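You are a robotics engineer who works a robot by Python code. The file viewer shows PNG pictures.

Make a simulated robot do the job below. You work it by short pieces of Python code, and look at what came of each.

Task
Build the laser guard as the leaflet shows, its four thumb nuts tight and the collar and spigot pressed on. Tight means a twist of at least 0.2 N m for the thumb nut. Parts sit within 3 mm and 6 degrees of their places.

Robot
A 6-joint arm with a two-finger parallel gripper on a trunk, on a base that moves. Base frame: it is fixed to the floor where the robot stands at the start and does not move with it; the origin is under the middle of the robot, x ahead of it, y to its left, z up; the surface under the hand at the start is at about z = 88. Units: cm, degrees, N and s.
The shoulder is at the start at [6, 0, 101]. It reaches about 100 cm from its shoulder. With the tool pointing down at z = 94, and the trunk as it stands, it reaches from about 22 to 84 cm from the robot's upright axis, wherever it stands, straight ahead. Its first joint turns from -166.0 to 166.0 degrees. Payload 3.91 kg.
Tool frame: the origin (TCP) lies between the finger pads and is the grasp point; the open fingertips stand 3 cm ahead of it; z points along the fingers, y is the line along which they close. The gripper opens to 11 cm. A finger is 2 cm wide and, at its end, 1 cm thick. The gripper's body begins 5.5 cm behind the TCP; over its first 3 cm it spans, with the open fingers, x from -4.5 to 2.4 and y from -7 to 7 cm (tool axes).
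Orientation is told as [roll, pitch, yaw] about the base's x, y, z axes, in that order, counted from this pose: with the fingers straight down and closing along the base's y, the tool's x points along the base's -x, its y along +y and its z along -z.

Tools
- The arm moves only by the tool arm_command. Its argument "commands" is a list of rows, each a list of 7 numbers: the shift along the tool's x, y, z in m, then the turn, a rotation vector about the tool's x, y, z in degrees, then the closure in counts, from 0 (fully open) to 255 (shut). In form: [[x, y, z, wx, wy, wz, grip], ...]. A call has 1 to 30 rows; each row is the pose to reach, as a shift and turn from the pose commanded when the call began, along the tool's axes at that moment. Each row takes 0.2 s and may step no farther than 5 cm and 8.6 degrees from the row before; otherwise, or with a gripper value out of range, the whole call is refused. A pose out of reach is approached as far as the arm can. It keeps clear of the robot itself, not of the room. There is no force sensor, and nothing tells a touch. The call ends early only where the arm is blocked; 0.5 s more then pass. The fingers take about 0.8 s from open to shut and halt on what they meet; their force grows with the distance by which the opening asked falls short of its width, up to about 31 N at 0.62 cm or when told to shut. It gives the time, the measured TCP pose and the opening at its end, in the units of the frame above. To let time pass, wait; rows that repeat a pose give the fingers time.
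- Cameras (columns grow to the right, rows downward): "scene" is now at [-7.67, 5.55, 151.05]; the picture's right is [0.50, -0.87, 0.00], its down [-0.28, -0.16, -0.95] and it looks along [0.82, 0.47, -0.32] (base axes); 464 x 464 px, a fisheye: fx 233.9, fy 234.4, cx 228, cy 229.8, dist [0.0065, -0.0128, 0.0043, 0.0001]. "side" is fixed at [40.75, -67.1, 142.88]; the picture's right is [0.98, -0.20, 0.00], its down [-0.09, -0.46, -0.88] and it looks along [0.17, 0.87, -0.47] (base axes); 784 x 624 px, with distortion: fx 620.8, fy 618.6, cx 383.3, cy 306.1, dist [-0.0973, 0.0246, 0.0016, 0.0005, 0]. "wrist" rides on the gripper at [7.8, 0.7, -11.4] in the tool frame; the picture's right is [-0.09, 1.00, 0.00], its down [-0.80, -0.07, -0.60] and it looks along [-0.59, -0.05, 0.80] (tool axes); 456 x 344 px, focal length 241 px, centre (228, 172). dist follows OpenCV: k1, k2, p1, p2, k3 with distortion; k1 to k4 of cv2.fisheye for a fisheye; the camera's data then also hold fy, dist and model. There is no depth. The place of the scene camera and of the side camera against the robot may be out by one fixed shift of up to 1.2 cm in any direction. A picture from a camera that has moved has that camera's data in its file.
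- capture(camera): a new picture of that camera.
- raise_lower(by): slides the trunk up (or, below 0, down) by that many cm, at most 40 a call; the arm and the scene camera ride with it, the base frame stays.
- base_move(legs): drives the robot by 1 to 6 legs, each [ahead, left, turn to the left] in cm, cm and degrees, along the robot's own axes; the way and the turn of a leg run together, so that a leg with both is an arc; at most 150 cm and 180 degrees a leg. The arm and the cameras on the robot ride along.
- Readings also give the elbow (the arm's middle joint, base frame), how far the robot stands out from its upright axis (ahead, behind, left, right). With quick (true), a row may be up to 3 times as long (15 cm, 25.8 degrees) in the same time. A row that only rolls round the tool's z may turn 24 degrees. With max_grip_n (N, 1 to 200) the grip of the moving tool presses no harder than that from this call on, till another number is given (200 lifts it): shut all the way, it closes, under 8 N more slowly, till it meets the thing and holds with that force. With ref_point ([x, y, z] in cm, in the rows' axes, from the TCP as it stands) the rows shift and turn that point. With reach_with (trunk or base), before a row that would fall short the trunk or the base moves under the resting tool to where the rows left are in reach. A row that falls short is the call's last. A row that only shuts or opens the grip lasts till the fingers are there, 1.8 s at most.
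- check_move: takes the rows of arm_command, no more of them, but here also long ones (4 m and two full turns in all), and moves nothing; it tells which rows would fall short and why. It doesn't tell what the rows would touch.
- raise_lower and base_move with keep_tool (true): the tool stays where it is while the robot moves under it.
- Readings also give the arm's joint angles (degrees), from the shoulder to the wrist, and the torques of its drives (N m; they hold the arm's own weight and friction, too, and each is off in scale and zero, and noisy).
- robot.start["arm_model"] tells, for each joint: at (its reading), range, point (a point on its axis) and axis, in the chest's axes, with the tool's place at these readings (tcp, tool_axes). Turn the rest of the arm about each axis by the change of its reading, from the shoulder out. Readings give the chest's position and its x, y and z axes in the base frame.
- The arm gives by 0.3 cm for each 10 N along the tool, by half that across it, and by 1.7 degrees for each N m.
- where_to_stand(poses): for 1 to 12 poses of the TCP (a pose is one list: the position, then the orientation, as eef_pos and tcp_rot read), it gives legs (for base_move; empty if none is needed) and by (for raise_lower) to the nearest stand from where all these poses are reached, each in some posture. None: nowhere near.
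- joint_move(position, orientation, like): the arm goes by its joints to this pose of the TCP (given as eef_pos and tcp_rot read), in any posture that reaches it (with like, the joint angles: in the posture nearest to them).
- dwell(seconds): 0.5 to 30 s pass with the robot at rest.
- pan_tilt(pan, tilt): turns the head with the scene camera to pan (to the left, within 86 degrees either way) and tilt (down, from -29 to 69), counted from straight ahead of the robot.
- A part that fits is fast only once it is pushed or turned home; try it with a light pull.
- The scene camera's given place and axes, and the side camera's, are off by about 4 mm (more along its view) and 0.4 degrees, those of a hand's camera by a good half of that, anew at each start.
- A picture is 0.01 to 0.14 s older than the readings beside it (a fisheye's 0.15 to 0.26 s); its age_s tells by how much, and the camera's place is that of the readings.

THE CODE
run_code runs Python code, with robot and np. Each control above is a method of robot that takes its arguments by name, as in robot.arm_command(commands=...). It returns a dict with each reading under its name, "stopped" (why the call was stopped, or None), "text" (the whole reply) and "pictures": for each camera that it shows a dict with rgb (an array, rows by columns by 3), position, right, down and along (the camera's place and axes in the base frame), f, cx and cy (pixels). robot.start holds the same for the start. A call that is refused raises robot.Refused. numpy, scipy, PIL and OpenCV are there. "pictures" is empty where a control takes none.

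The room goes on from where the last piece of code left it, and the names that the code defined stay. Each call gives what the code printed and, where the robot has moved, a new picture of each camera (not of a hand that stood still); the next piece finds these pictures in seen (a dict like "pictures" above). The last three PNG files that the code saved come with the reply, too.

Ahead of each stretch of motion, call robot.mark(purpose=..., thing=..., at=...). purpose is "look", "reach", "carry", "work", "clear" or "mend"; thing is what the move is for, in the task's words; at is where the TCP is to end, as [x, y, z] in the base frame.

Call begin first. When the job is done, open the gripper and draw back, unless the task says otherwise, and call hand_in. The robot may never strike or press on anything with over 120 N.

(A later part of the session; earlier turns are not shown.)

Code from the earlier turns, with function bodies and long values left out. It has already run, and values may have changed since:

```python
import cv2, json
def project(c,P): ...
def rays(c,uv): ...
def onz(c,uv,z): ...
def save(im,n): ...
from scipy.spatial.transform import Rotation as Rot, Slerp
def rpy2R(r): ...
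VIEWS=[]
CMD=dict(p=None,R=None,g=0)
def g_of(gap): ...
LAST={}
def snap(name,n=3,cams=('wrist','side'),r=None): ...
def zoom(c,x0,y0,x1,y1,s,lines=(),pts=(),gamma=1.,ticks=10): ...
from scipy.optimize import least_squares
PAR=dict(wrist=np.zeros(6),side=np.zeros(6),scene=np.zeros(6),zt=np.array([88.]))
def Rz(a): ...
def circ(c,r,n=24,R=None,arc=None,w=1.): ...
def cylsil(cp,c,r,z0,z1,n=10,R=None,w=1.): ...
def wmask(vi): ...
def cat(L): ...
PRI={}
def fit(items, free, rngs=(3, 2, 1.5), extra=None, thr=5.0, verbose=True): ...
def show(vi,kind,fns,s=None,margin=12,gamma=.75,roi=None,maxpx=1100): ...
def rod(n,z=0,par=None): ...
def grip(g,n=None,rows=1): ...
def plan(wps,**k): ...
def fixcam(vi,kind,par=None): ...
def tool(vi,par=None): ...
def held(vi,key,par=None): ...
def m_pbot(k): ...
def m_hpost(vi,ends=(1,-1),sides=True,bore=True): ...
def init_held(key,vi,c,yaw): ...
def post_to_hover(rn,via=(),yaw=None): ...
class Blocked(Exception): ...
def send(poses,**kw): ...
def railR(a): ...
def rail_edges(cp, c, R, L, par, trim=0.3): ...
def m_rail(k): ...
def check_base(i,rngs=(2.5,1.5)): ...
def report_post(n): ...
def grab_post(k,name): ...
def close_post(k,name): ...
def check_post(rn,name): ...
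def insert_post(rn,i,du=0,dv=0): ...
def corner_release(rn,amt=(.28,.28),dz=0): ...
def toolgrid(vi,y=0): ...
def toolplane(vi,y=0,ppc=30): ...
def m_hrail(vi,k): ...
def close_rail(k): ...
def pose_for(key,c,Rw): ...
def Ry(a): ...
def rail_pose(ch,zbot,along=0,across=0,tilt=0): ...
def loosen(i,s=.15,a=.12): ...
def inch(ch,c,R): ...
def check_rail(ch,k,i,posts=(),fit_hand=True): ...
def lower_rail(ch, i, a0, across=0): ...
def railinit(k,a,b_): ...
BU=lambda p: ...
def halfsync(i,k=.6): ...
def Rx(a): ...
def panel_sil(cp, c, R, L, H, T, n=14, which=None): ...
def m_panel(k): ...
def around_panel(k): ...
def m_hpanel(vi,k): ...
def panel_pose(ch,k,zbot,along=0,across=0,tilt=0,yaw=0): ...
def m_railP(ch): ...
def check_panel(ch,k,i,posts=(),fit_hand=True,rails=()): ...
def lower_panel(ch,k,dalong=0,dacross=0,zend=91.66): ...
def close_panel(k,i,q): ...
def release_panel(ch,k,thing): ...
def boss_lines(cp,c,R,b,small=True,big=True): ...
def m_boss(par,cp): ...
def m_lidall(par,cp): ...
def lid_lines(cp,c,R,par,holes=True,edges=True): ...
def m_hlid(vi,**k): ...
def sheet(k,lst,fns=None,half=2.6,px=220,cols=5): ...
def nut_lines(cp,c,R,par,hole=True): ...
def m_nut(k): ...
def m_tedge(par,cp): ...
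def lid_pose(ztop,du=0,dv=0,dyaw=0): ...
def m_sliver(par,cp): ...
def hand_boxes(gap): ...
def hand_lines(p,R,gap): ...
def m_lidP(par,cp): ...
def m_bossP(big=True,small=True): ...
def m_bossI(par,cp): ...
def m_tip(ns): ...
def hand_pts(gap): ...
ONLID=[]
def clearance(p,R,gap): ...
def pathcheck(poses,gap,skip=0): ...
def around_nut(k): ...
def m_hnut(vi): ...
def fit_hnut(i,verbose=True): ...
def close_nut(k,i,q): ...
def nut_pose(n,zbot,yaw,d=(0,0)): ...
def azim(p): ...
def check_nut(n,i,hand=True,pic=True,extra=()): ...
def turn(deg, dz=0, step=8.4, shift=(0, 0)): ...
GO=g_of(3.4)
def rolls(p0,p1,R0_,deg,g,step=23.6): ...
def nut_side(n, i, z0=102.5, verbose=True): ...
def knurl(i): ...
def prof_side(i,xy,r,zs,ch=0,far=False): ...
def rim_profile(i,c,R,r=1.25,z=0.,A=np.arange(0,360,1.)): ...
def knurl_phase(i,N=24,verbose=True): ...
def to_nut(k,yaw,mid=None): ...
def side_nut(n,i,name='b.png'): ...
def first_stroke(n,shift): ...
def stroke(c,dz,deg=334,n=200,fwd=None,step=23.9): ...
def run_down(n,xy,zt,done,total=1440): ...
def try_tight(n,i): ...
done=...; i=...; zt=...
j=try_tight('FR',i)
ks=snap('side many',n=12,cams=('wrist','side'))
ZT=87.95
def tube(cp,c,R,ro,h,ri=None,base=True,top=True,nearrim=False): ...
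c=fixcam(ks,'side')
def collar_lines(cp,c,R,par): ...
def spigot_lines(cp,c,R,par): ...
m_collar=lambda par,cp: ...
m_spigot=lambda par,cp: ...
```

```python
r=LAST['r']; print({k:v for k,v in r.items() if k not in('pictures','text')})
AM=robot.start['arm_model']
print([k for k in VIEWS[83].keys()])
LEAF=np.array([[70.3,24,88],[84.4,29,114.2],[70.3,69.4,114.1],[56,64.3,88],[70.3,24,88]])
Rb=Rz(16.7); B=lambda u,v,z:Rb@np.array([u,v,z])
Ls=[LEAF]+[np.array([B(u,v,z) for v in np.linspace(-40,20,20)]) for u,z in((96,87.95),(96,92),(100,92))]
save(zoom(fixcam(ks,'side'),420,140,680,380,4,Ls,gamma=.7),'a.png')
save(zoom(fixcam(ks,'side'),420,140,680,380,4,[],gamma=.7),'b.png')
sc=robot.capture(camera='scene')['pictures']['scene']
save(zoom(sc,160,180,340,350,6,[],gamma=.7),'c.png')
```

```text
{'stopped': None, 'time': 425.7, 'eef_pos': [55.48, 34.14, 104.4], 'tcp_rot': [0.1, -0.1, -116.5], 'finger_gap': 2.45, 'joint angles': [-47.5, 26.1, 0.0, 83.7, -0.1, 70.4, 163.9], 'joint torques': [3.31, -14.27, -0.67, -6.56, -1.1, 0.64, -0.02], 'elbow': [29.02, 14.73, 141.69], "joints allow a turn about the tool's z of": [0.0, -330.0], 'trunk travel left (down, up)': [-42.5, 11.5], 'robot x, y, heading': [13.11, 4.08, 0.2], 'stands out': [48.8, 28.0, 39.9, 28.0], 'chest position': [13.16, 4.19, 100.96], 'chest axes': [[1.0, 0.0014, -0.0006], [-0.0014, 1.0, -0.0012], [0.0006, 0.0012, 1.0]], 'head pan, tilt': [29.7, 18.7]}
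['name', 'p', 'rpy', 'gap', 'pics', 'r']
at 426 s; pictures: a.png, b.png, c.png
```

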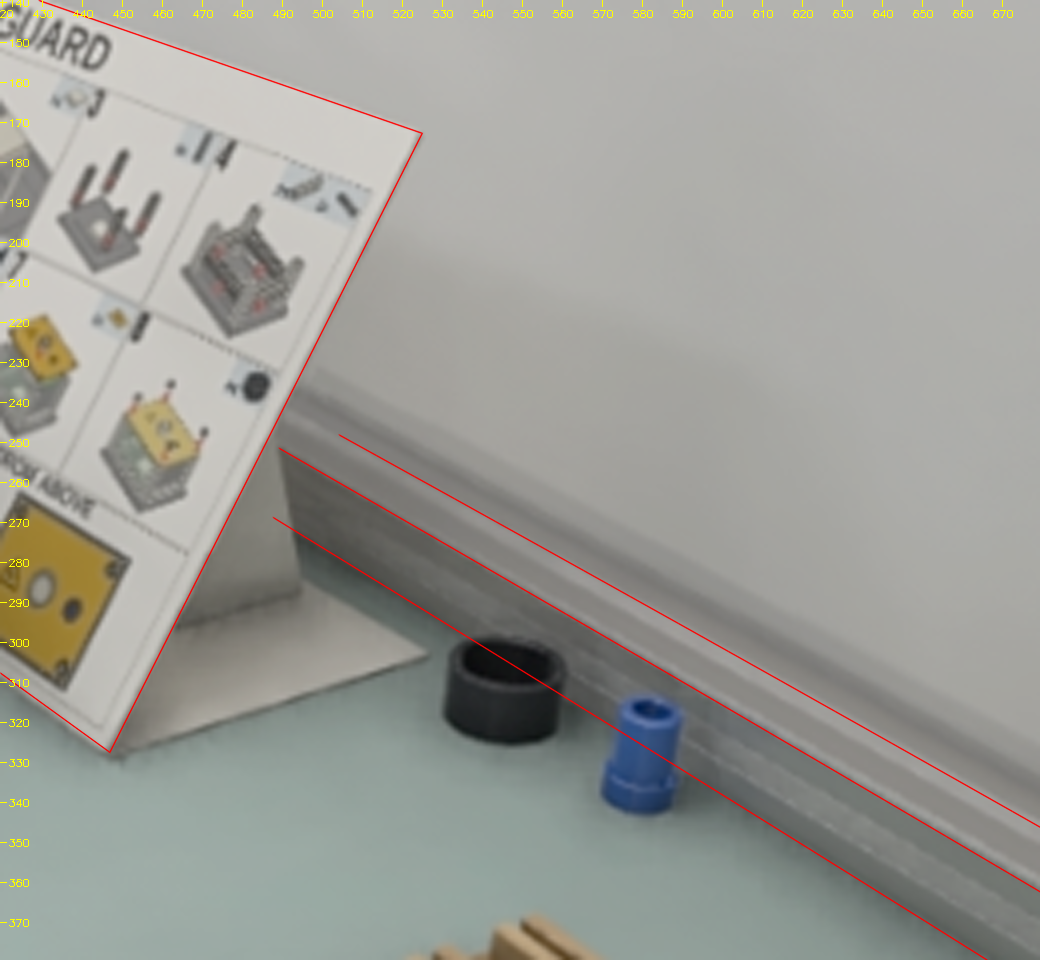

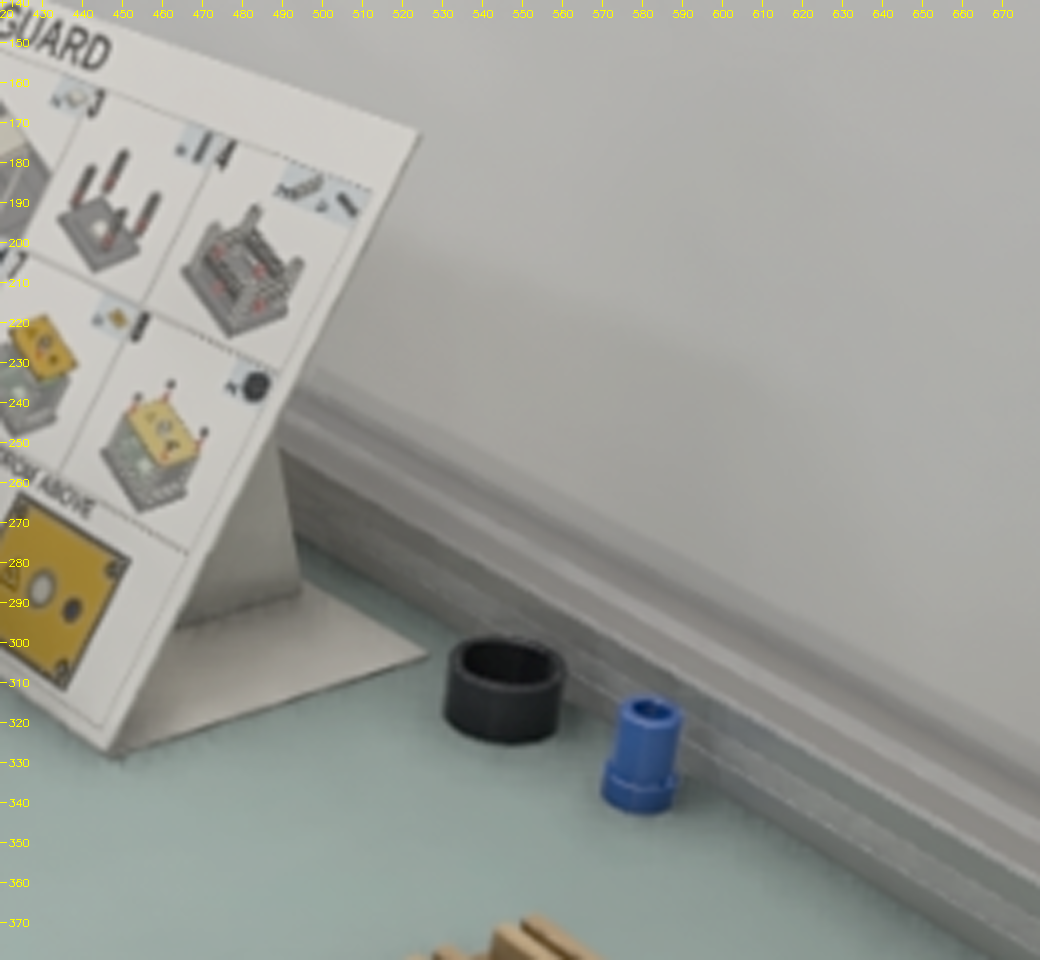

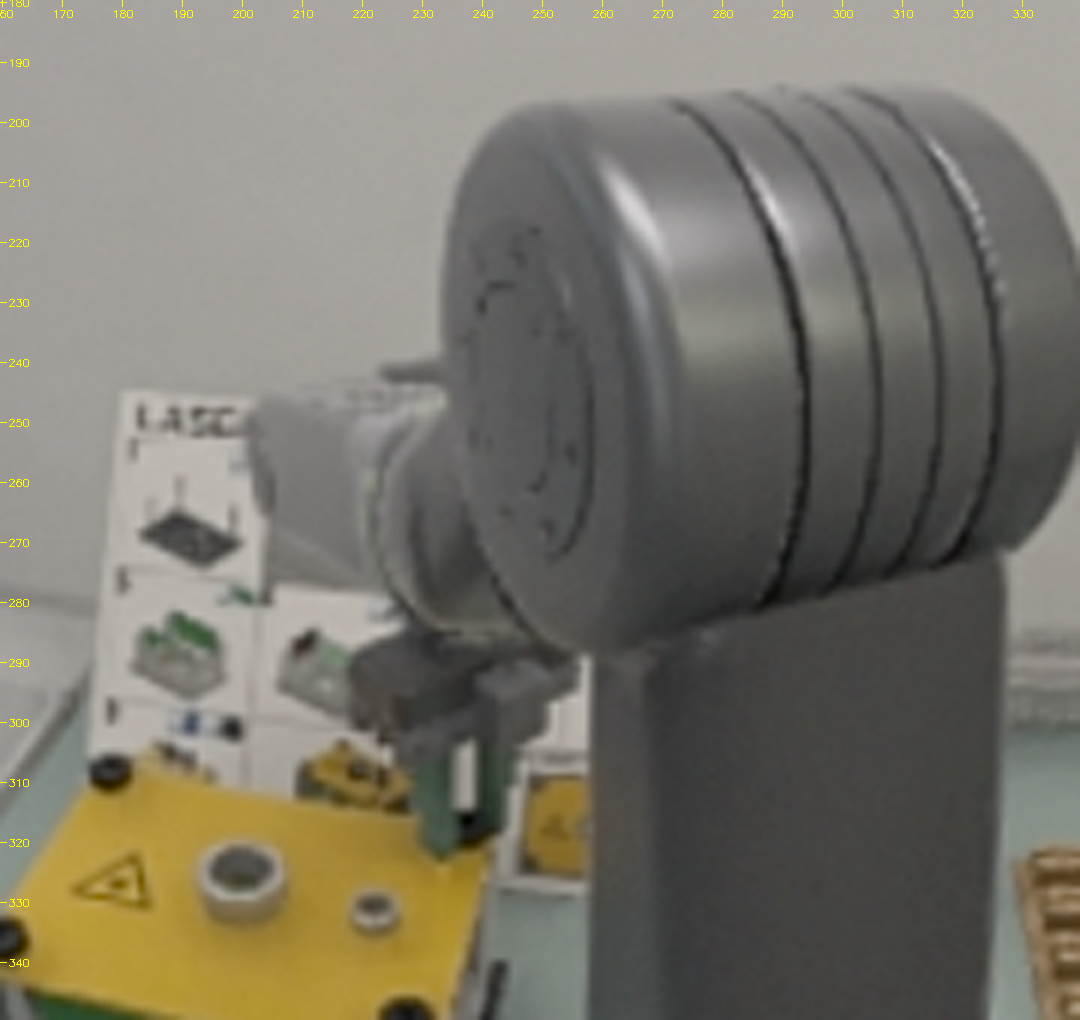

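```python
c=fixcam(ks,'side')
save(zoom(c,690,355,760,420,14,[],gamma=.7),'a.png')
S=onz(c,np.array([[400,549.],[690,414.5]]),ZT)@Rb; print(S)
def fk(q,chest=None):
    chest=np.array(LAST['r']['chest position']) if chest is None else chest; Cx=np.array(LAST['r']['chest axes']).T
    T=np.eye(4); pts=[];axs=[]
    for j in range(7):
        p=np.array(AM['point'][j]);a=np.array(AM['axis'][j],float)
        pts.append(chest+Cx@(T[:3,:3]@p+T[:3,3])); axs.append(Cx@T[:3,:3]@a)
        if np.linalg.norm(a)>.5:
            R=Rot.from_rotvec(a/np.linalg.norm(a)*(q[j]-AM['at'][j]),degrees=True).as_matrix(); M=np.eye(4); M[:3,:3]=R; M[:3,3]=p-R@p; T=T@M
    return np.array(pts),np.array(axs),chest+Cx@(T[:3,:3]@np.array(AM['tcp'])+T[:3,3]),Cx@T[:3,:3]@np.array(AM['tool_axes']).T
def arm_lines(q):
    P,A,tcp,R=fk(q); L=[np.array([P[3],P[4],P[5]+A[5]*6.5,P[5],tcp])]
    def ring(c,a,r):
        e=np.cross(a,[0,0,1.]) if abs(a[2])<.9 else np.cross(a,[1.,0,0]); e/=np.linalg.norm(e); f=np.cross(a,e); t=np.linspace(0,2*np.pi,25)[:,None]; return c+r*(np.cos(t)*e+np.sin(t)*f)
    L+=[ring(P[5]+A[5]*s,A[5],4.5) for s in(-4.5,10)]+[ring(P[4],A[4],4.5)]
    return L
for v,nm in((77,'b.png'),(104,'c.png')):
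    q=VIEWS[v]['r']['joint angles']; P,A,tcp,R=fk(q); print(tcp,VIEWS[v]['p'],P[3],VIEWS[v]['r']['elbow'])
    u=project(fixcam(v,'side'),P[5][None])[0]
    save(zoom(fixcam(v,'side'),max(0,u[0]-170),max(0,u[1]-130),u[0]+80,u[1]+90,4,arm_lines(q),gamma=.6),nm)
```

```text
[[ 42.84487228 -35.87340198  87.95      ]
 [ 91.75872585 -35.25061541  87.95      ]]
[73.35128759 -3.21363803 97.01358733] [73.6 -3.2 96.9] [ 42.79679917   3.63444312 137.17275342] [42.74, 3.63, 137.16]
[48.00470543 60.54959386 91.50113485] [48.19 60.79 91.35] [ 30.56241109  33.6189832  130.37352033] [30.82, 33.52, 130.43]
at 426 s; pictures: a.png, b.png, c.png
```

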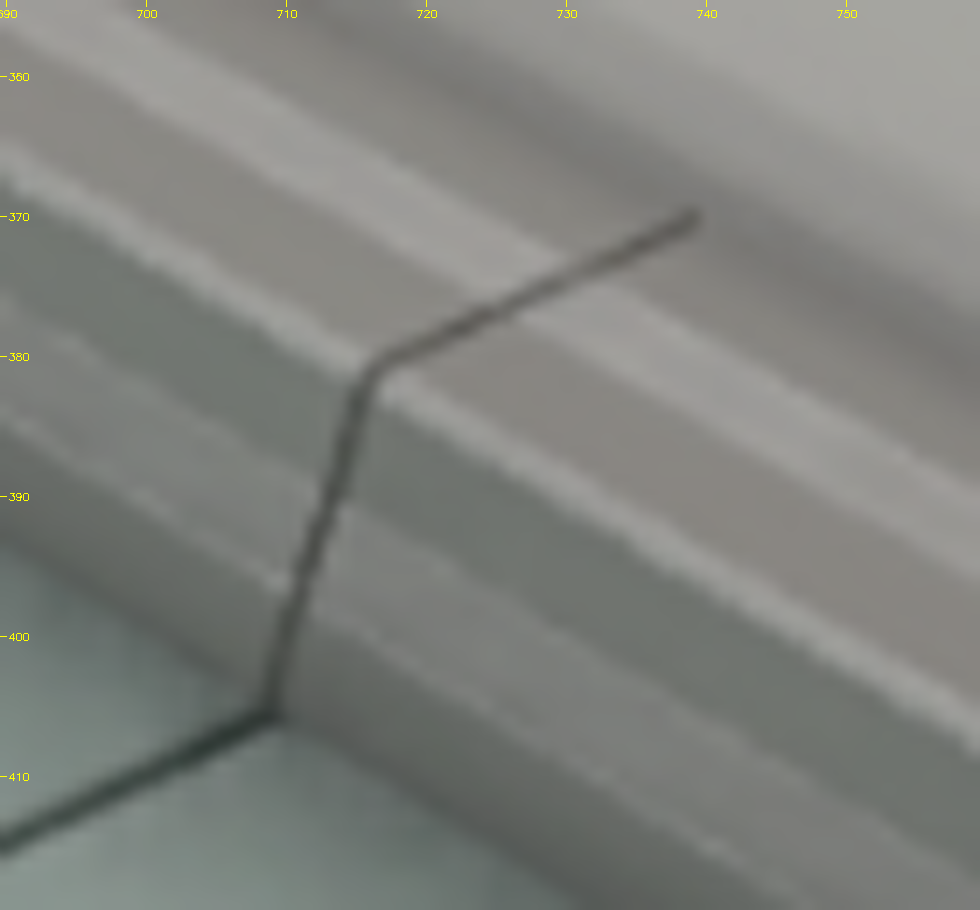

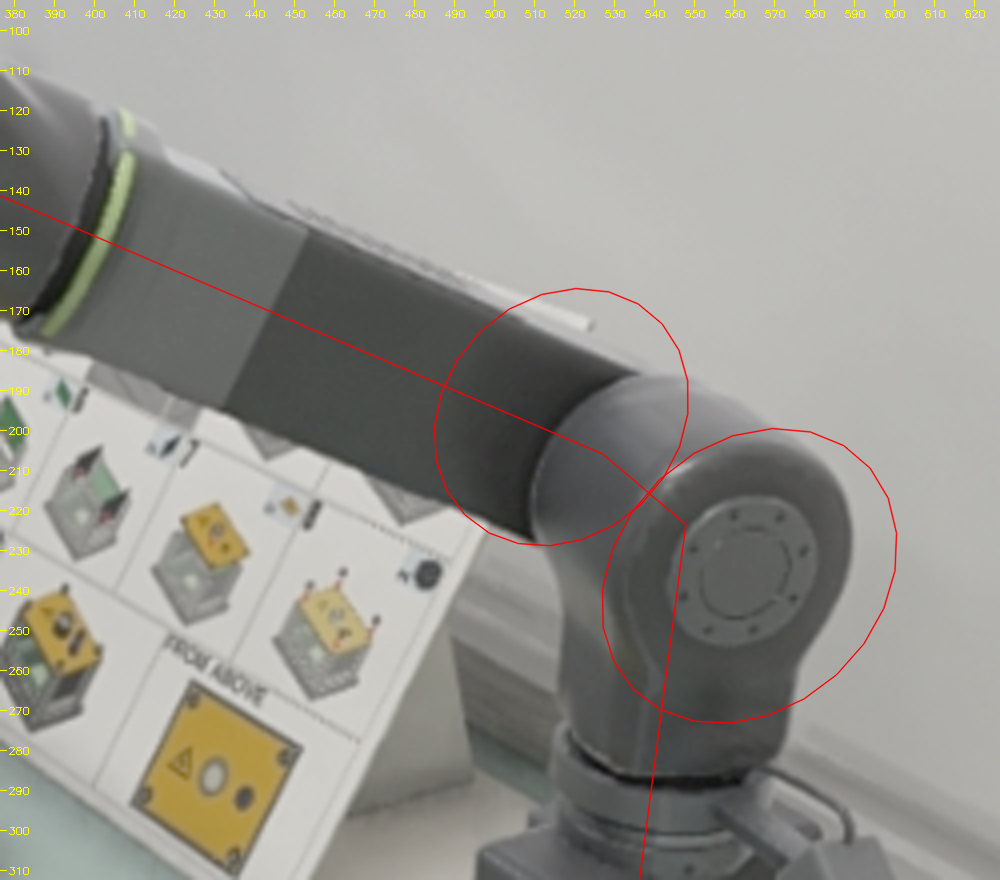

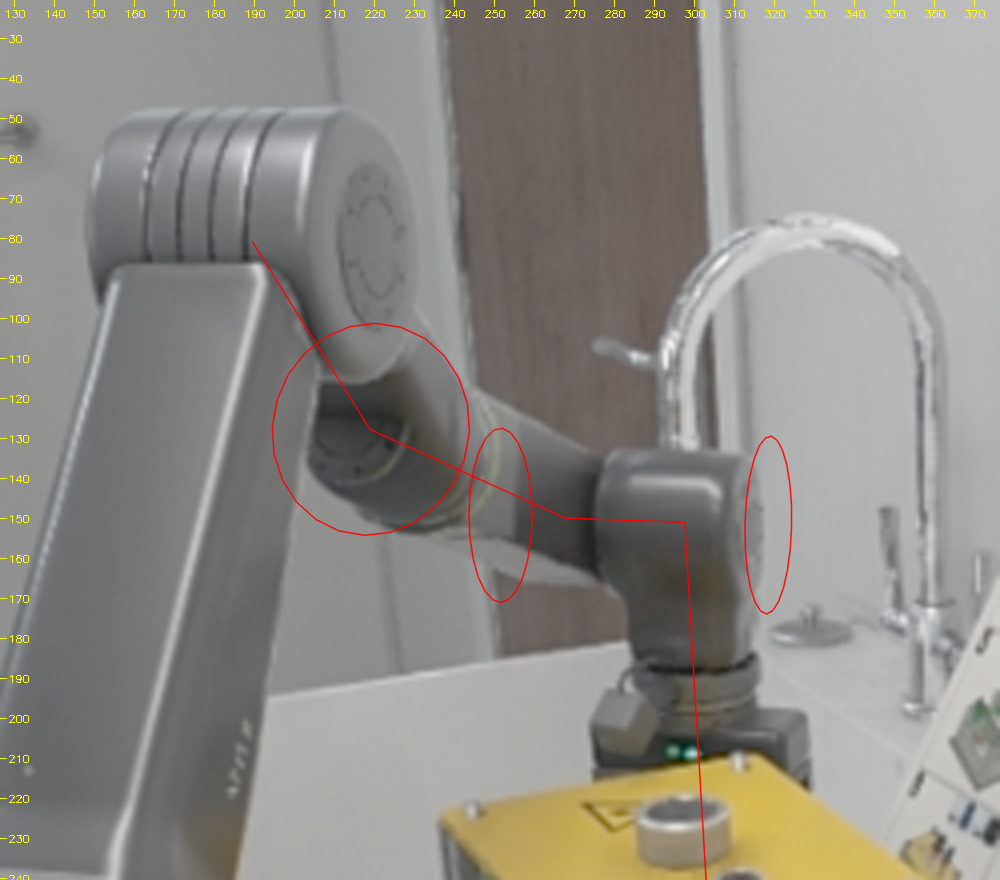

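```python
c=fixcam(ks,'side'); cp=np.array(c['position'])
S=onz(c,np.array([[400,549.],[690,415],[709,405.5]]),ZT); print(S@Rb)
dirn=(S[2]-S[0]); dirn/=np.linalg.norm(dirn); nrm=np.cross(dirn,[0,0,1.])
for uv in([709,405.5],[716.5,381],[739.5,370]):
    d=rays(c,np.array([uv]))[0]; X=cp+d*((S[2]-cp)@nrm)/(d@nrm); print((X@Rb).round(2))
print('seam heading',np.degrees(np.arctan2(dirn[1],dirn[0])))
print('leaflet foot corner',(onz(c,np.array([[526.5,302.5],[494,287],[464,296.]]),ZT+.2)@Rb).round(1))
print('duct foot near parts',(onz(c,np.array([[505,279.5],[566,316.5],[620,350]]),ZT)@Rb).round(1))
def ik(p,R,q0):
    idx=[0,1,3,4,5,6]
    def f(x):
        q=np.array(q0,float); q[idx]=x; _,_,t,Rt=fk(q); return np.r_[t-p,Rot.from_matrix(Rt@R.T).as_rotvec()*20]
    s=least_squares(f,np.array(q0,float)[idx]); q=np.array(q0,float); q[idx]=s.x; return q,np.abs(s.fun).max()
a_=np.linspace(0,1,40); LP=np.array([LEAF[0]+(LEAF[1]-LEAF[0])*s+(LEAF[3]-LEAF[0])*t for s in a_ for t in np.linspace(0,1,50)])
from scipy.spatial import cKDTree
LT_=cKDTree(LP)
def far_clear(p,R,gap,q0):
    q,err=ik(p,R,q0); P,A,tcp,_=fk(q); w=P[5]+A[5]*6.5
    fore=P[4]+(w-P[4])*np.linspace(0,1,30)[:,None]; wr=np.r_[P[5]+A[5]*np.linspace(-1,6.5,8)[:,None],P[5]+R[:,2]*np.linspace(0,9,8)[:,None]]
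    H=p+hand_pts(gap)@R.T; Hb=H@Rb
    duct=np.hypot(np.maximum(95.7-Hb[:,0],0),np.maximum(Hb[:,2]-92.2,0)).min()
    return q,dict(err=err,fore_leaf=LT_.query(fore)[0].min()-4.3,wrist_leaf=LT_.query(wr)[0].min()-4.2,hand_leaf=LT_.query(H)[0].min(),wall=min(100-(wr@Rb)[:,0].max()-4.2,100-Hb[:,0].max()),duct=duct,table=H[:,2].min()-ZT)
def leanR(yaw,tilt): return rpy2R([0,0,yaw])@Rot.from_rotvec([0,tilt,0],degrees=True).as_matrix()
R=leanR(0,28); print(R[:,2],R[:,0])
for nm,zc in(('spigot',90.5),('collar',89.5)):
    for yaw,tilt in((16.7,0),(-163,0),(-118,20),(-118,28),(-100,20),(-100,28),(-140,28)):
        R=leanR(yaw,tilt); p=np.r_[PAR[nm][:2],zc]-R[:,2]*2
        q,cl=far_clear(p,R,6.6 if nm=='collar' else 4,[-20,70,0,30,0,80,20-yaw if yaw>-150 else -170]); print(nm,yaw,tilt,q.round(0),{k:round(v,1) for k,v in cl.items()})
```

```text
[[ 42.84487228 -35.87340198  87.95      ]
 [ 91.65840655 -35.32976224  87.95      ]
 [ 96.17546192 -35.22797463  87.95      ]]
[ 96.18 -35.23  87.95]
[ 96.13 -35.23  92.41]
[101.75 -35.16  92.49]
seam heading 17.393381755777863
leaflet foot corner [[93.   3.5 88.2]
 [91.5 11.9 88.2]
 [83.9 11.4 88.2]]
duct foot near parts [[ 96.   14.   88. ]
 [ 96.1  -4.1  88. ]
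 [ 96.1 -17.4  88. ]]
[-0.46947156  0.         -0.88294759] [-0.88294759  0.          0.46947156]
spigot 16.7 0 [-14.  68.   0.  27.  -0.  84.  -2.] {'err': np.float64(0.0), 'fore_leaf': np.float64(3.8), 'wrist_leaf': np.float64(4.9), 'hand_leaf': np.float64(9.6), 'wall': np.float64(2.9), 'duct': np.float64(2.2), 'table': np.float64(1.5)}
spigot -163 0 [ -14.   68.    0.   27.   -0.   84. -183.] {'err': np.float64(0.0), 'fore_leaf': np.float64(3.8), 'wrist_leaf': np.float64(4.9), 'hand_leaf': np.float64(9.6), 'wall': np.float64(-2.9), 'duct': np.float64(2.2), 'table': np.float64(1.5)}
spigot -118 20 [ -9.  61.   0.  41.  17.  66. 122.] {'err': np.float64(0.0), 'fore_leaf': np.float64(9.8), 'wrist_leaf': np.float64(10.0), 'hand_leaf': np.float64(11.3), 'wall': np.float64(1.5), 'duct': np.float64(0.0), 'table': np.float64(1.3)}
spigot -118 28 [ -7.  60.   0.  45.  26.  61. 115.] {'err': np.float64(0.0), 'fore_leaf': np.float64(12.3), 'wrist_leaf': np.float64(12.5), 'hand_leaf': np.float64(11.9), 'wall': np.float64(3.0), 'duct': np.float64(0.1), 'table': np.float64(1.2)}
spigot -100 20 [ -8.  65.   0.  34.  20.  76. 104.] {'err': np.float64(0.0), 'fore_leaf': np.float64(11.0), 'wrist_leaf': np.float64(11.5), 'hand_leaf': np.float64(11.6), 'wall': np.float64(1.4), 'duct': np.float64(0.0), 'table': np.float64(1.3)}
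spigot -100 28 [ -6.  64.   0.  35.  28.  74. 100.] {'err': np.float64(0.0), 'fore_leaf': np.float64(13.9), 'wrist_leaf': np.float64(14.5), 'hand_leaf': np.float64(12.8), 'wall': np.float64(1.9), 'duct': np.float64(0.0), 'table': np.float64(1.2)}
spigot -140 28 [-10.  56.   0.  53.  19.  47. 140.] {'err': np.float64(0.0), 'fore_leaf': np.float64(9.0), 'wrist_leaf': np.float64(9.1), 'hand_leaf': np.float64(10.1), 'wall': np.float64(3.4), 'duct': np.float64(0.8), 'table': np.float64(1.2)}
collar 16.7 0 [-21.  67.   0.  32.  -0.  81.   4.] {'err': np.float64(0.0), 'fore_leaf': np.float64(-3.9), 'wrist_leaf': np.float64(-1.1), 'hand_leaf': np.float64(1.8), 'wall': np.float64(3.5), 'duct': np.float64(2.8), 'table': np.float64(0.5)}
collar -163 0 [ -21.   67.    0.   32.   -0.   81. -176.] {'err': np.float64(0.0), 'fore_leaf': np.float64(-3.9), 'wrist_leaf': np.float64(-1.1), 'hand_leaf': np.float64(1.8), 'wall': np.float64(-2.4), 'duct': np.float64(2.7), 'table': np.float64(0.5)}
collar -118 20 [-16.  59.   0.  47.  16.  61. 128.] {'err': np.float64(0.0), 'fore_leaf': np.float64(1.4), 'wrist_leaf': np.float64(1.5), 'hand_leaf': np.float64(3.7), 'wall': np.float64(2.0), 'duct': np.float64(0.0), 'table': np.float64(0.3)}
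collar -118 28 [-14.  58.   0.  51.  25.  55. 121.] {'err': np.float64(0.0), 'fore_leaf': np.float64(4.0), 'wrist_leaf': np.float64(4.1), 'hand_leaf': np.float64(4.4), 'wall': np.float64(3.6), 'duct': np.float64(0.0), 'table': np.float64(0.2)}
collar -100 20 [-15.  62.   0.  40.  19.  70. 110.] {'err': np.float64(0.0), 'fore_leaf': np.float64(2.9), 'wrist_leaf': np.float64(3.0), 'hand_leaf': np.float64(5.3), 'wall': np.float64(1.9), 'duct': np.float64(0.0), 'table': np.float64(0.3)}
collar -100 28 [-12.  62.   0.  42.  28.  67. 103.] {'err': np.float64(0.0), 'fore_leaf': np.float64(5.8), 'wrist_leaf': np.float64(6.0), 'hand_leaf': np.float64(6.0), 'wall': np.float64(2.4), 'duct': np.float64(0.0), 'table': np.float64(0.2)}
collar -140 28 [-17.  55.   0.  58.  16.  42. 148.] {'err': np.float64(0.0), 'fore_leaf': np.float64(1.5), 'wrist_leaf': np.float64(1.6), 'hand_leaf': np.float64(2.5), 'wall': np.float64(3.9), 'duct': np.float64(0.8), 'table': np.float64(0.2)}
at 426 s; pictures: none, as the robot has not moved
```

```python
def far_clear(p,R,gap,q0):
    q,err=ik(p,R,q0); P,A,tcp,_=fk(q); w=P[5]+A[5]*6.5
    fore=P[4]+(w-P[4])*np.linspace(0,1,30)[:,None]; wr=np.r_[P[5]+A[5]*np.linspace(-1,6.5,8)[:,None],P[5]+R[:,2]*np.linspace(0,9,8)[:,None]]
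    H=p+hand_pts(gap)@R.T; Hb=H@Rb
    duct=np.hypot(np.maximum(96.05-Hb[:,0],0),np.maximum(Hb[:,2]-92.5,0)).min()
    return q,dict(ikerr=-err,fore_leaf=LT_.query(fore)[0].min()-4.3,wrist_leaf=LT_.query(wr)[0].min()-4.2,hand_leaf=LT_.query(H)[0].min(),wall=min(101.5-(wr@Rb)[:,0].max()-4.2,101.5-Hb[:,0].max()),duct=duct,table=H[:,2].min()-ZT)
def farcheck(P,gap):
    q=np.array(LAST['r']['joint angles']); C=[];Q=[]
    for p,R,g in P: q,cl=far_clear(p,R,gap,q); C.append(cl); Q.append(q)
    print({k:(round(float(min(c[k] for c in C)),1),int(np.argmin([c[k] for c in C]))) for k in C[0]}); print('joints',np.min(Q,0).round(0),np.max(Q,0).round(0))
    return min(min(c[k] for c in C) for k in('fore_leaf','wrist_leaf','hand_leaf','wall'))
ONLID.append('FR')
robot.mark(purpose='clear',thing='thumb nut',at=list((CMD['p']+[0,0,3]).round(1)))
grip(GO)
t=np.r_[PAR['spigot'][:2],92.55]; p0=CMD['p'].copy()
W=[(p0+[0,0,3],-112,None,10),(B(72,-7,105),-35,g_of(4.4)),(t+[0,0,7],16.7,None),(t+[0,0,3],16.7,None,12),(t,16.7,None,6)]
P=plan(W,blend=[1.5,8,2.5,1],w=41); pathcheck(P,4.4,skip=3); ok=farcheck(P,4.4)
robot.mark(purpose='reach',thing='spigot',at=list(t.round(1)))
if ok>2.5:
    send(P); i=snap('spigot around'); VIEWS[i]['occ']=[]
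    save(show(i,'wrist',[m_collar,m_spigot],roi=(150,60,400,200),s=5,gamma=.6),'a.png')
```

```text
t 426.4 eef [55.44, 34.17, 104.44] [0.2, 0.1, -116.7] gap 3.36 q [-47.6, 25.9, 0.0, 83.8, -0.1, 70.1, 164.4] tq [1.68, -13.65, -0.91, -6.84, -1.16, 0.5, -0.25]
22 rows; least clearance {'guard': (np.float64(3.35), 3), 'plate': (np.float64(14.07), 3), 'boss': (np.float64(7.87), 3), 'rods': (np.float64(2.59), 3)}
{'ikerr': (-0.0, 14), 'fore_leaf': (3.8, 21), 'wrist_leaf': (4.9, 20), 'hand_leaf': (5.5, 14), 'wall': (4.4, 19), 'duct': (2.6, 19), 'table': (1.6, 21)}
joints [-47.  25.   0.  23.  -0.  72.  -2.] [-14.  68.   0.  82.  -0.  91. 163.]
t 431.4 eef [91.86, 15.7, 92.53] [0.1, -0.1, 16.6] gap 4.34 q [-14.1, 67.6, 0.0, 28.5, 0.1, 83.8, -2.5] tq [1.94, -28.56, -0.9, -7.63, -1.06, 0.53, -0.27]
view 141 spigot around tool [91.84 15.81 92.43] [ 0.07  0.11 16.51] | cmd [91.81 15.77 92.55] [ 0.   0.  16.7] | err [ 0.03  0.04 -0.12] gap 4.34
at 431 s; pictures: scene, wrist, side, a.png
```

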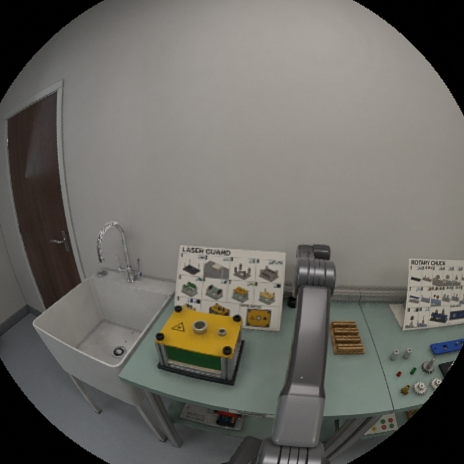

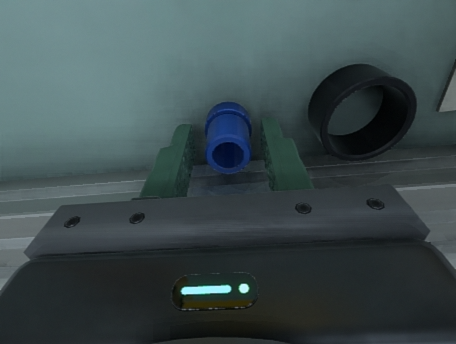

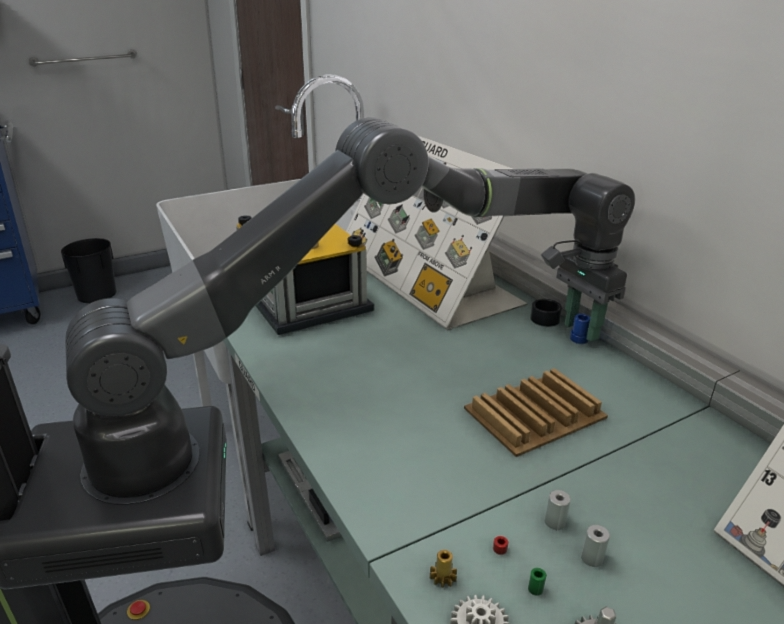

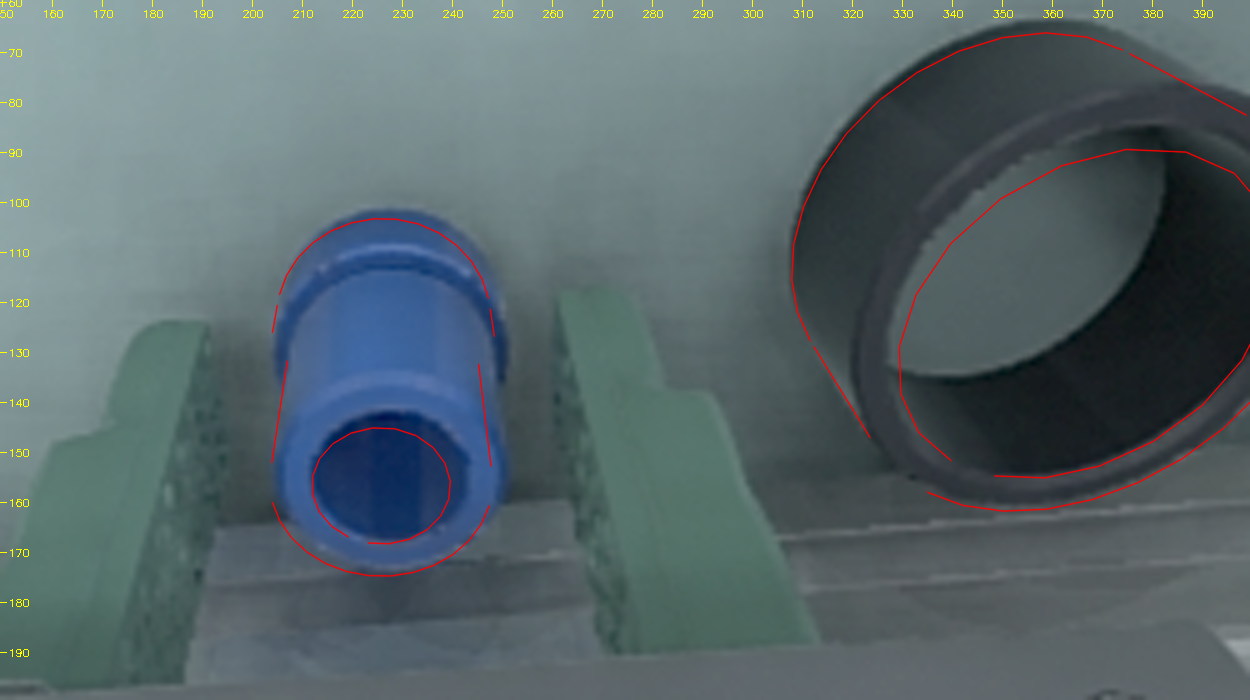

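```python
m=wmask(i).copy(); cv2.ellipse(m,(228,137),(27,42),0,0,360,1,-1); VIEWS[i]['mask']=m
def spigot_lines(cp,c,R,par,flange=True):
    r,ri,h,rf,hf=par['spigot'][2:]; d=(cp-c)@R; a0=np.degrees(np.arctan2(d[1],d[0]))
    L=tube(cp,c,R,rf,hf,top=False)+tube(cp,c+R[:,2]*(hf+.5),R,r,h-hf-.5,ri,base=False)
    return L+([circ(c+R[:,2]*hf,r,10,R,arc=(a0-50,a0+50),w=.5)] if flange else [])
PAR['spigot'][:2]+=Rb[:2,:2]@[-.1,.1]; PAR['spigot'][3]=.88; PAR['collar'][:2]+=Rb[:2,:2]@[-.12,0]; PAR['collar'][3]=2.2; PAR['spigot'][6]=1.25
PRI['spigot']=(PAR['spigot'].copy(),np.array([2,2,1,1,1,1,.2]))
fit([(i,'wrist',m_collar),(i,'wrist',m_spigot),(ks,'side',m_collar),(ks,'side',m_spigot)],dict(collar=None,spigot=None,**loosen(i,.12,.08)),rngs=(3,2,1.5,1),thr=2)
save(show(i,'wrist',[m_collar,m_spigot],roi=(180,55,430,185),s=5,gamma=.6),'a.png')
q=(np.r_[PAR['spigot'][:2],ZT]-tool(i)[0])@tool(i)[1]; print('spigot foot in the tool',q)
```

```text
collar [88.893 23.551  2.628  2.165  2.92 ] sd [0.02  0.031 0.01  0.011 0.023]
spigot [91.796 15.796  1.328  0.88   4.37   1.524  1.011] sd [0.02  0.029 0.007 0.007 0.024 0.008 0.045]
v141 [ 0.129 -0.061  0.036  0.051 -0.017  0.007] sd [0.03  0.035 0.036 0.07  0.075 0.076]
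141w:57/0.22 141w:83/0.21 140s:60/0.20 140s:86/0.16
spigot foot in the tool [0.15289861 0.07894742 4.51525155]
at 431 s; pictures: a.png
```

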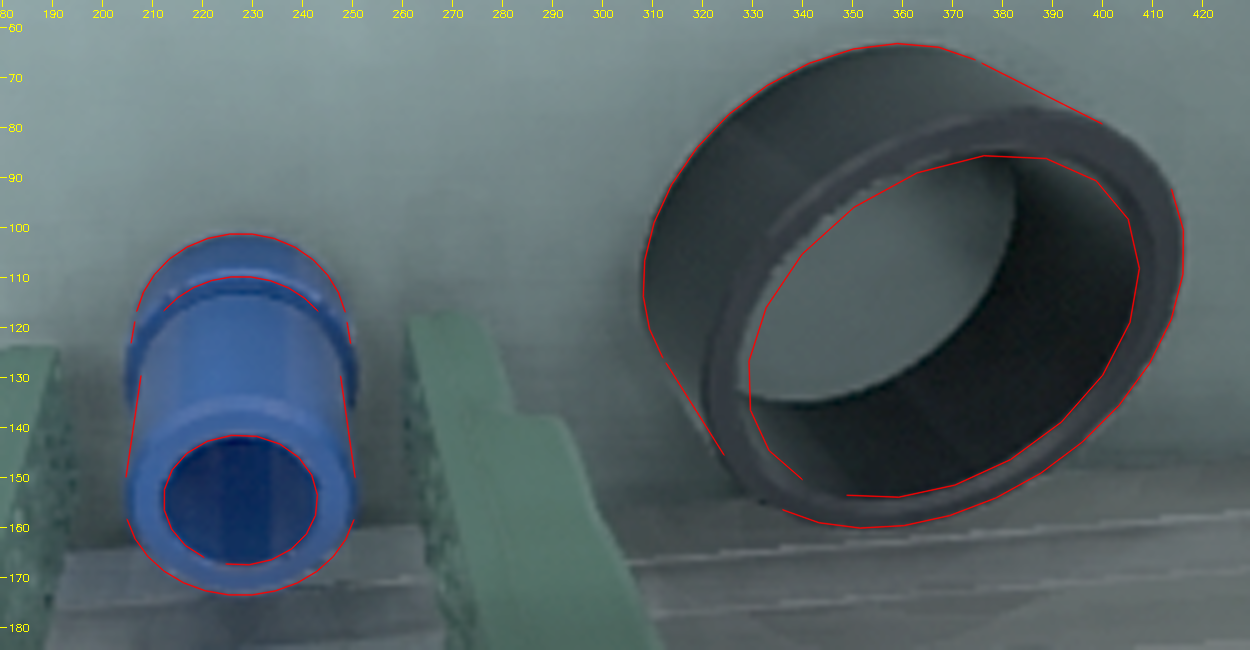

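```python
PAR['spigot'][6]=1.35
grip(255,n=200); j=snap('spigot gripped')
def m_hspig(vi):
    def f(par,cp):
        c,R=held(vi,'h_spig',par); r,ri,h,rf,hf=par['spigot'][2:]; d=(cp-c)@R; a0=np.degrees(np.arctan2(d[1],d[0])); t=c+R[:,2]*h
        return [circ(c,rf,14,R,arc=(a0-60,a0+60)),circ(t,ri,20,R),circ(t,r,12,R,arc=(a0+125,a0+235))]
    return f
def fit_hspig(i,idx=[0,1,4]):
    m=wmask(i).copy(); cv2.ellipse(m,(227,137),(27,44),0,0,360,1,-1); VIEWS[i]['mask']=m; VIEWS[i]['occ']=[]
    fit([(i,'wrist',m_hspig(i))],dict(h_spig=idx),rngs=(3,2,1.5),thr=2)
PAR['h_spig']=np.array([q[0],0,q[2],0,0,0]); PRI['h_spig']=(PAR['h_spig'].copy(),np.array([.3,.05,.03,.3,.5,1]))
fit_hspig(j)
def lidpt(u,v,z): x,y,a,_=PAR['lidP']; return np.array([x,y,z])+Rz(a)@[u,v,0]
SB=lidpt(PAR['boss'][5],PAR['boss'][6],0)
def spig_pose(zfoot,d=(0,0)): 
    R=rpy2R([0,0,16.7]); return SB+[d[0],d[1],zfoot]-R@PAR['h_spig'][:3]
pp=spig_pose(102.85); p0=CMD['p'].copy()
W=[(p0+[0,0,4],None,None,8),(B(74,-8,104),None,None),(B(64,6,109.6),None,None),(pp+[0,0,2.2],None,None),(pp,None,None,4)]
P=plan(W,blend=[2,6,4,1.8]); ok=farcheck(P,2.7); pathcheck([(p-[0,0,1.55],R,g) for p,R,g in P[:-3]],2.7)
if 2.4<LAST['r']['finger_gap']<2.8 and ok>2.5:
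    robot.mark(purpose='carry',thing='spigot',at=list(pp.round(1)))
    send(P); i=snap('spigot hover'); fit_hspig(i)
    save(show(i,'wrist',[m_hspig(i),m_lidP,m_bossP()],roi=(0,0,456,210),s=3,gamma=.6),'a.png')
```

```text
t 432.8 eef [91.76, 15.71, 92.57] [0.1, 0.0, 16.6] gap 2.6 q [-14.1, 67.5, 0.0, 28.6, 0.1, 83.9, -2.4] tq [1.73, -28.83, -0.71, -7.77, -1.19, 0.59, -0.26]
view 142 spigot gripped tool [91.81 15.77 92.5 ] [ 0.05  0.17 16.65] | cmd [91.81 15.77 92.55] [ 0.   0.  16.7] | err [-0.    0.   -0.05] gap 2.6
h_spig [0.086 0.016 4.515 0.    0.012 0.   ] sd [0.011 0.008 0.186]
142w:46/0.20
{'ikerr': (-0.0, 10), 'fore_leaf': (3.9, 0), 'wrist_leaf': (4.7, 2), 'hand_leaf': (5.8, 4), 'wall': (4.4, 0), 'duct': (2.6, 0), 'table': (2.6, 0)}
joints [-56.  17.   0.  26.  -0.  73.  -2.] [-14.  67.   0.  89.  -0.  87.  39.]
15 rows; least clearance {'guard': (np.float64(4.05), 14), 'plate': (np.float64(15.2), 14), 'boss': (np.float64(2.8), 14), 'rods': (np.float64(2.98), 12)}
t 437.5 eef [47.8, 35.01, 107.3] [0.1, 0.0, 16.6] gap 2.6 q [-55.9, 18.4, 0.0, 89.1, 0.1, 72.5, 39.3] tq [2.64, -10.67, -0.58, -7.5, -1.09, 0.55, -0.31]
view 143 spigot hover tool [ 47.86  35.11 107.21] [ 0.06  0.08 16.73] | cmd [ 48.03  35.12 107.37] [ 0.   0.  16.7] | err [-0.17 -0.   -0.15] gap 2.6
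h_spig [0.116 0.019 4.515 0.    0.474 0.   ] sd [0.011 0.008 0.192]
143w:46/0.32
at 437 s; pictures: scene, wrist, side, a.png
```

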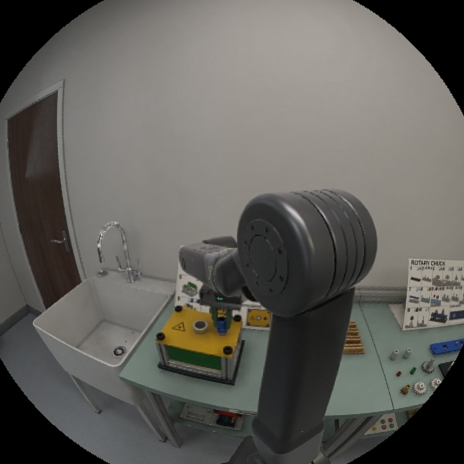

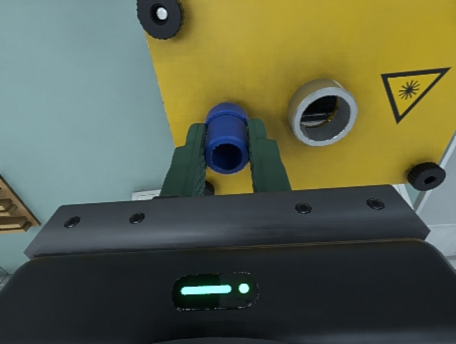

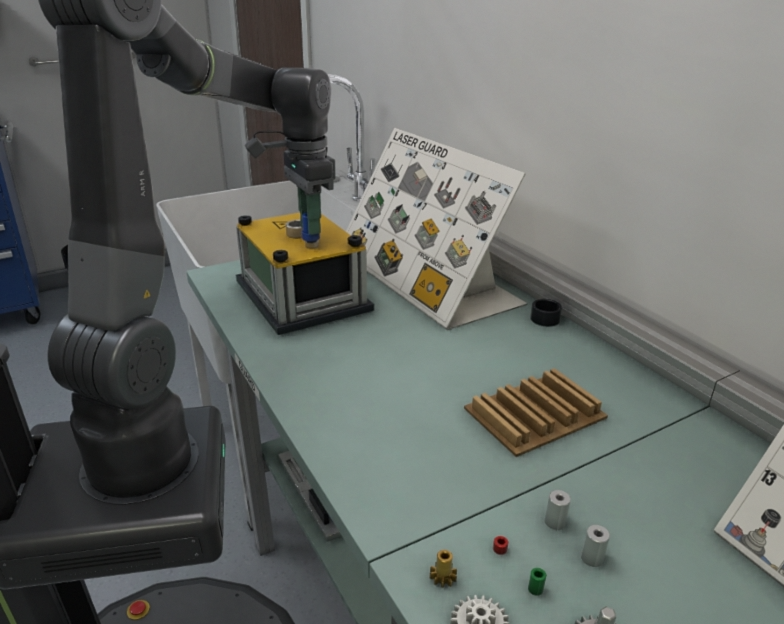

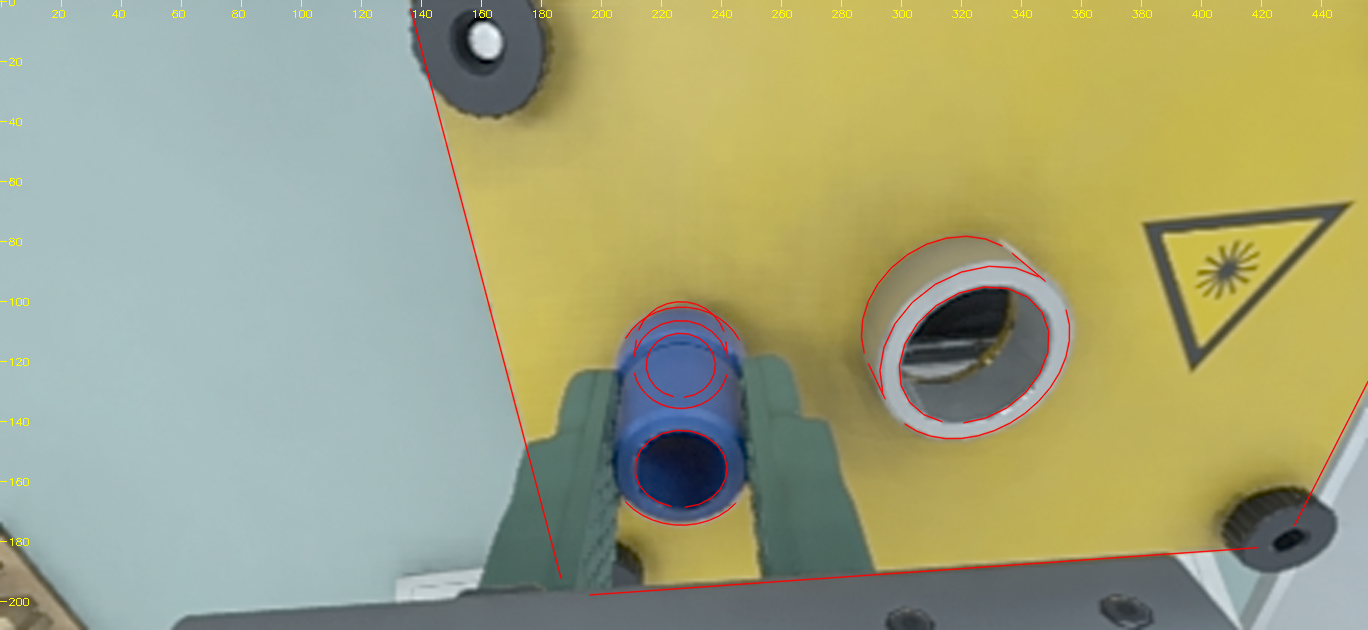

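```python
def m_bigI(par,cp):
    x,y,a,z=par['lidP']; c=np.array([x,y,z]); R=Rz(a); b_=par['boss']; t=c+R@[b_[0],b_[1],b_[4]]; d=cp-t; a0=np.degrees(np.arctan2(d[1],d[0]))
    return [circ(t,b_[3],24),circ(c,2.17,12,arc=(a0-70,a0+70),w=.7)]
def m_tipNR(par,cp): return [circ(rod('NR',101.63)+[-.02,.03,0],.265,12,w=.5)]
def check_spig(i,pics=True):
    fit_hspig(i)
    m=wmask(i).copy(); cv2.ellipse(m,(227,137),(27,44),0,0,360,0,-1); cv2.circle(m,(160,10),30,0,-1); cv2.circle(m,(428,176),25,0,-1); VIEWS[i]['mask']=m
    fit([(i,'wrist',m_lidP),(i,'wrist',m_bigI)],loosen(i,.12,.08),rngs=(3,2,1.5),thr=3)
    c,R=held(i,'h_spig'); print('foot off the boss',(c-SB).round(3),'lean',Rot.from_matrix(R).as_euler('xyz',degrees=True).round(2),'h',PAR['h_spig'].round(2))
    if pics:
        save(show(i,'wrist',[m_hspig(i),m_lidP,m_bigI,m_tipNR],roi=(120,0,400,200),s=4,gamma=.6),'a.png')
        cs=fixcam(i,'side'); save(zoom(cs,290,215,330,255,20,gamma=.6),'b.png')
        save(zoom(cs,290,215,330,255,20,[l[0] for l in spigot_lines(cs['position'],c,R,PAR)+m_bossP(big=False)(PAR,cs['position'])],gamma=.6),'c.png')
    return c-SB
e=check_spig(i)
```

```text
h_spig [0.116 0.019 4.515 0.    0.474 0.   ] sd [0.011 0.008 0.192]
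143w:46/0.32
v143 [ 0.021 -0.011 -0.034 -0.028 -0.001 -0.008] sd [0.026 0.022 0.021 0.059 0.078 0.077]
143w:12/0.08 143w:36/0.24
foot off the boss [ -0.183  -0.024 102.661] lean [ 0.03  0.57 16.72] h [0.12 0.02 4.52 0.   0.47 0.  ]
at 437 s; pictures: a.png, b.png, c.png
```

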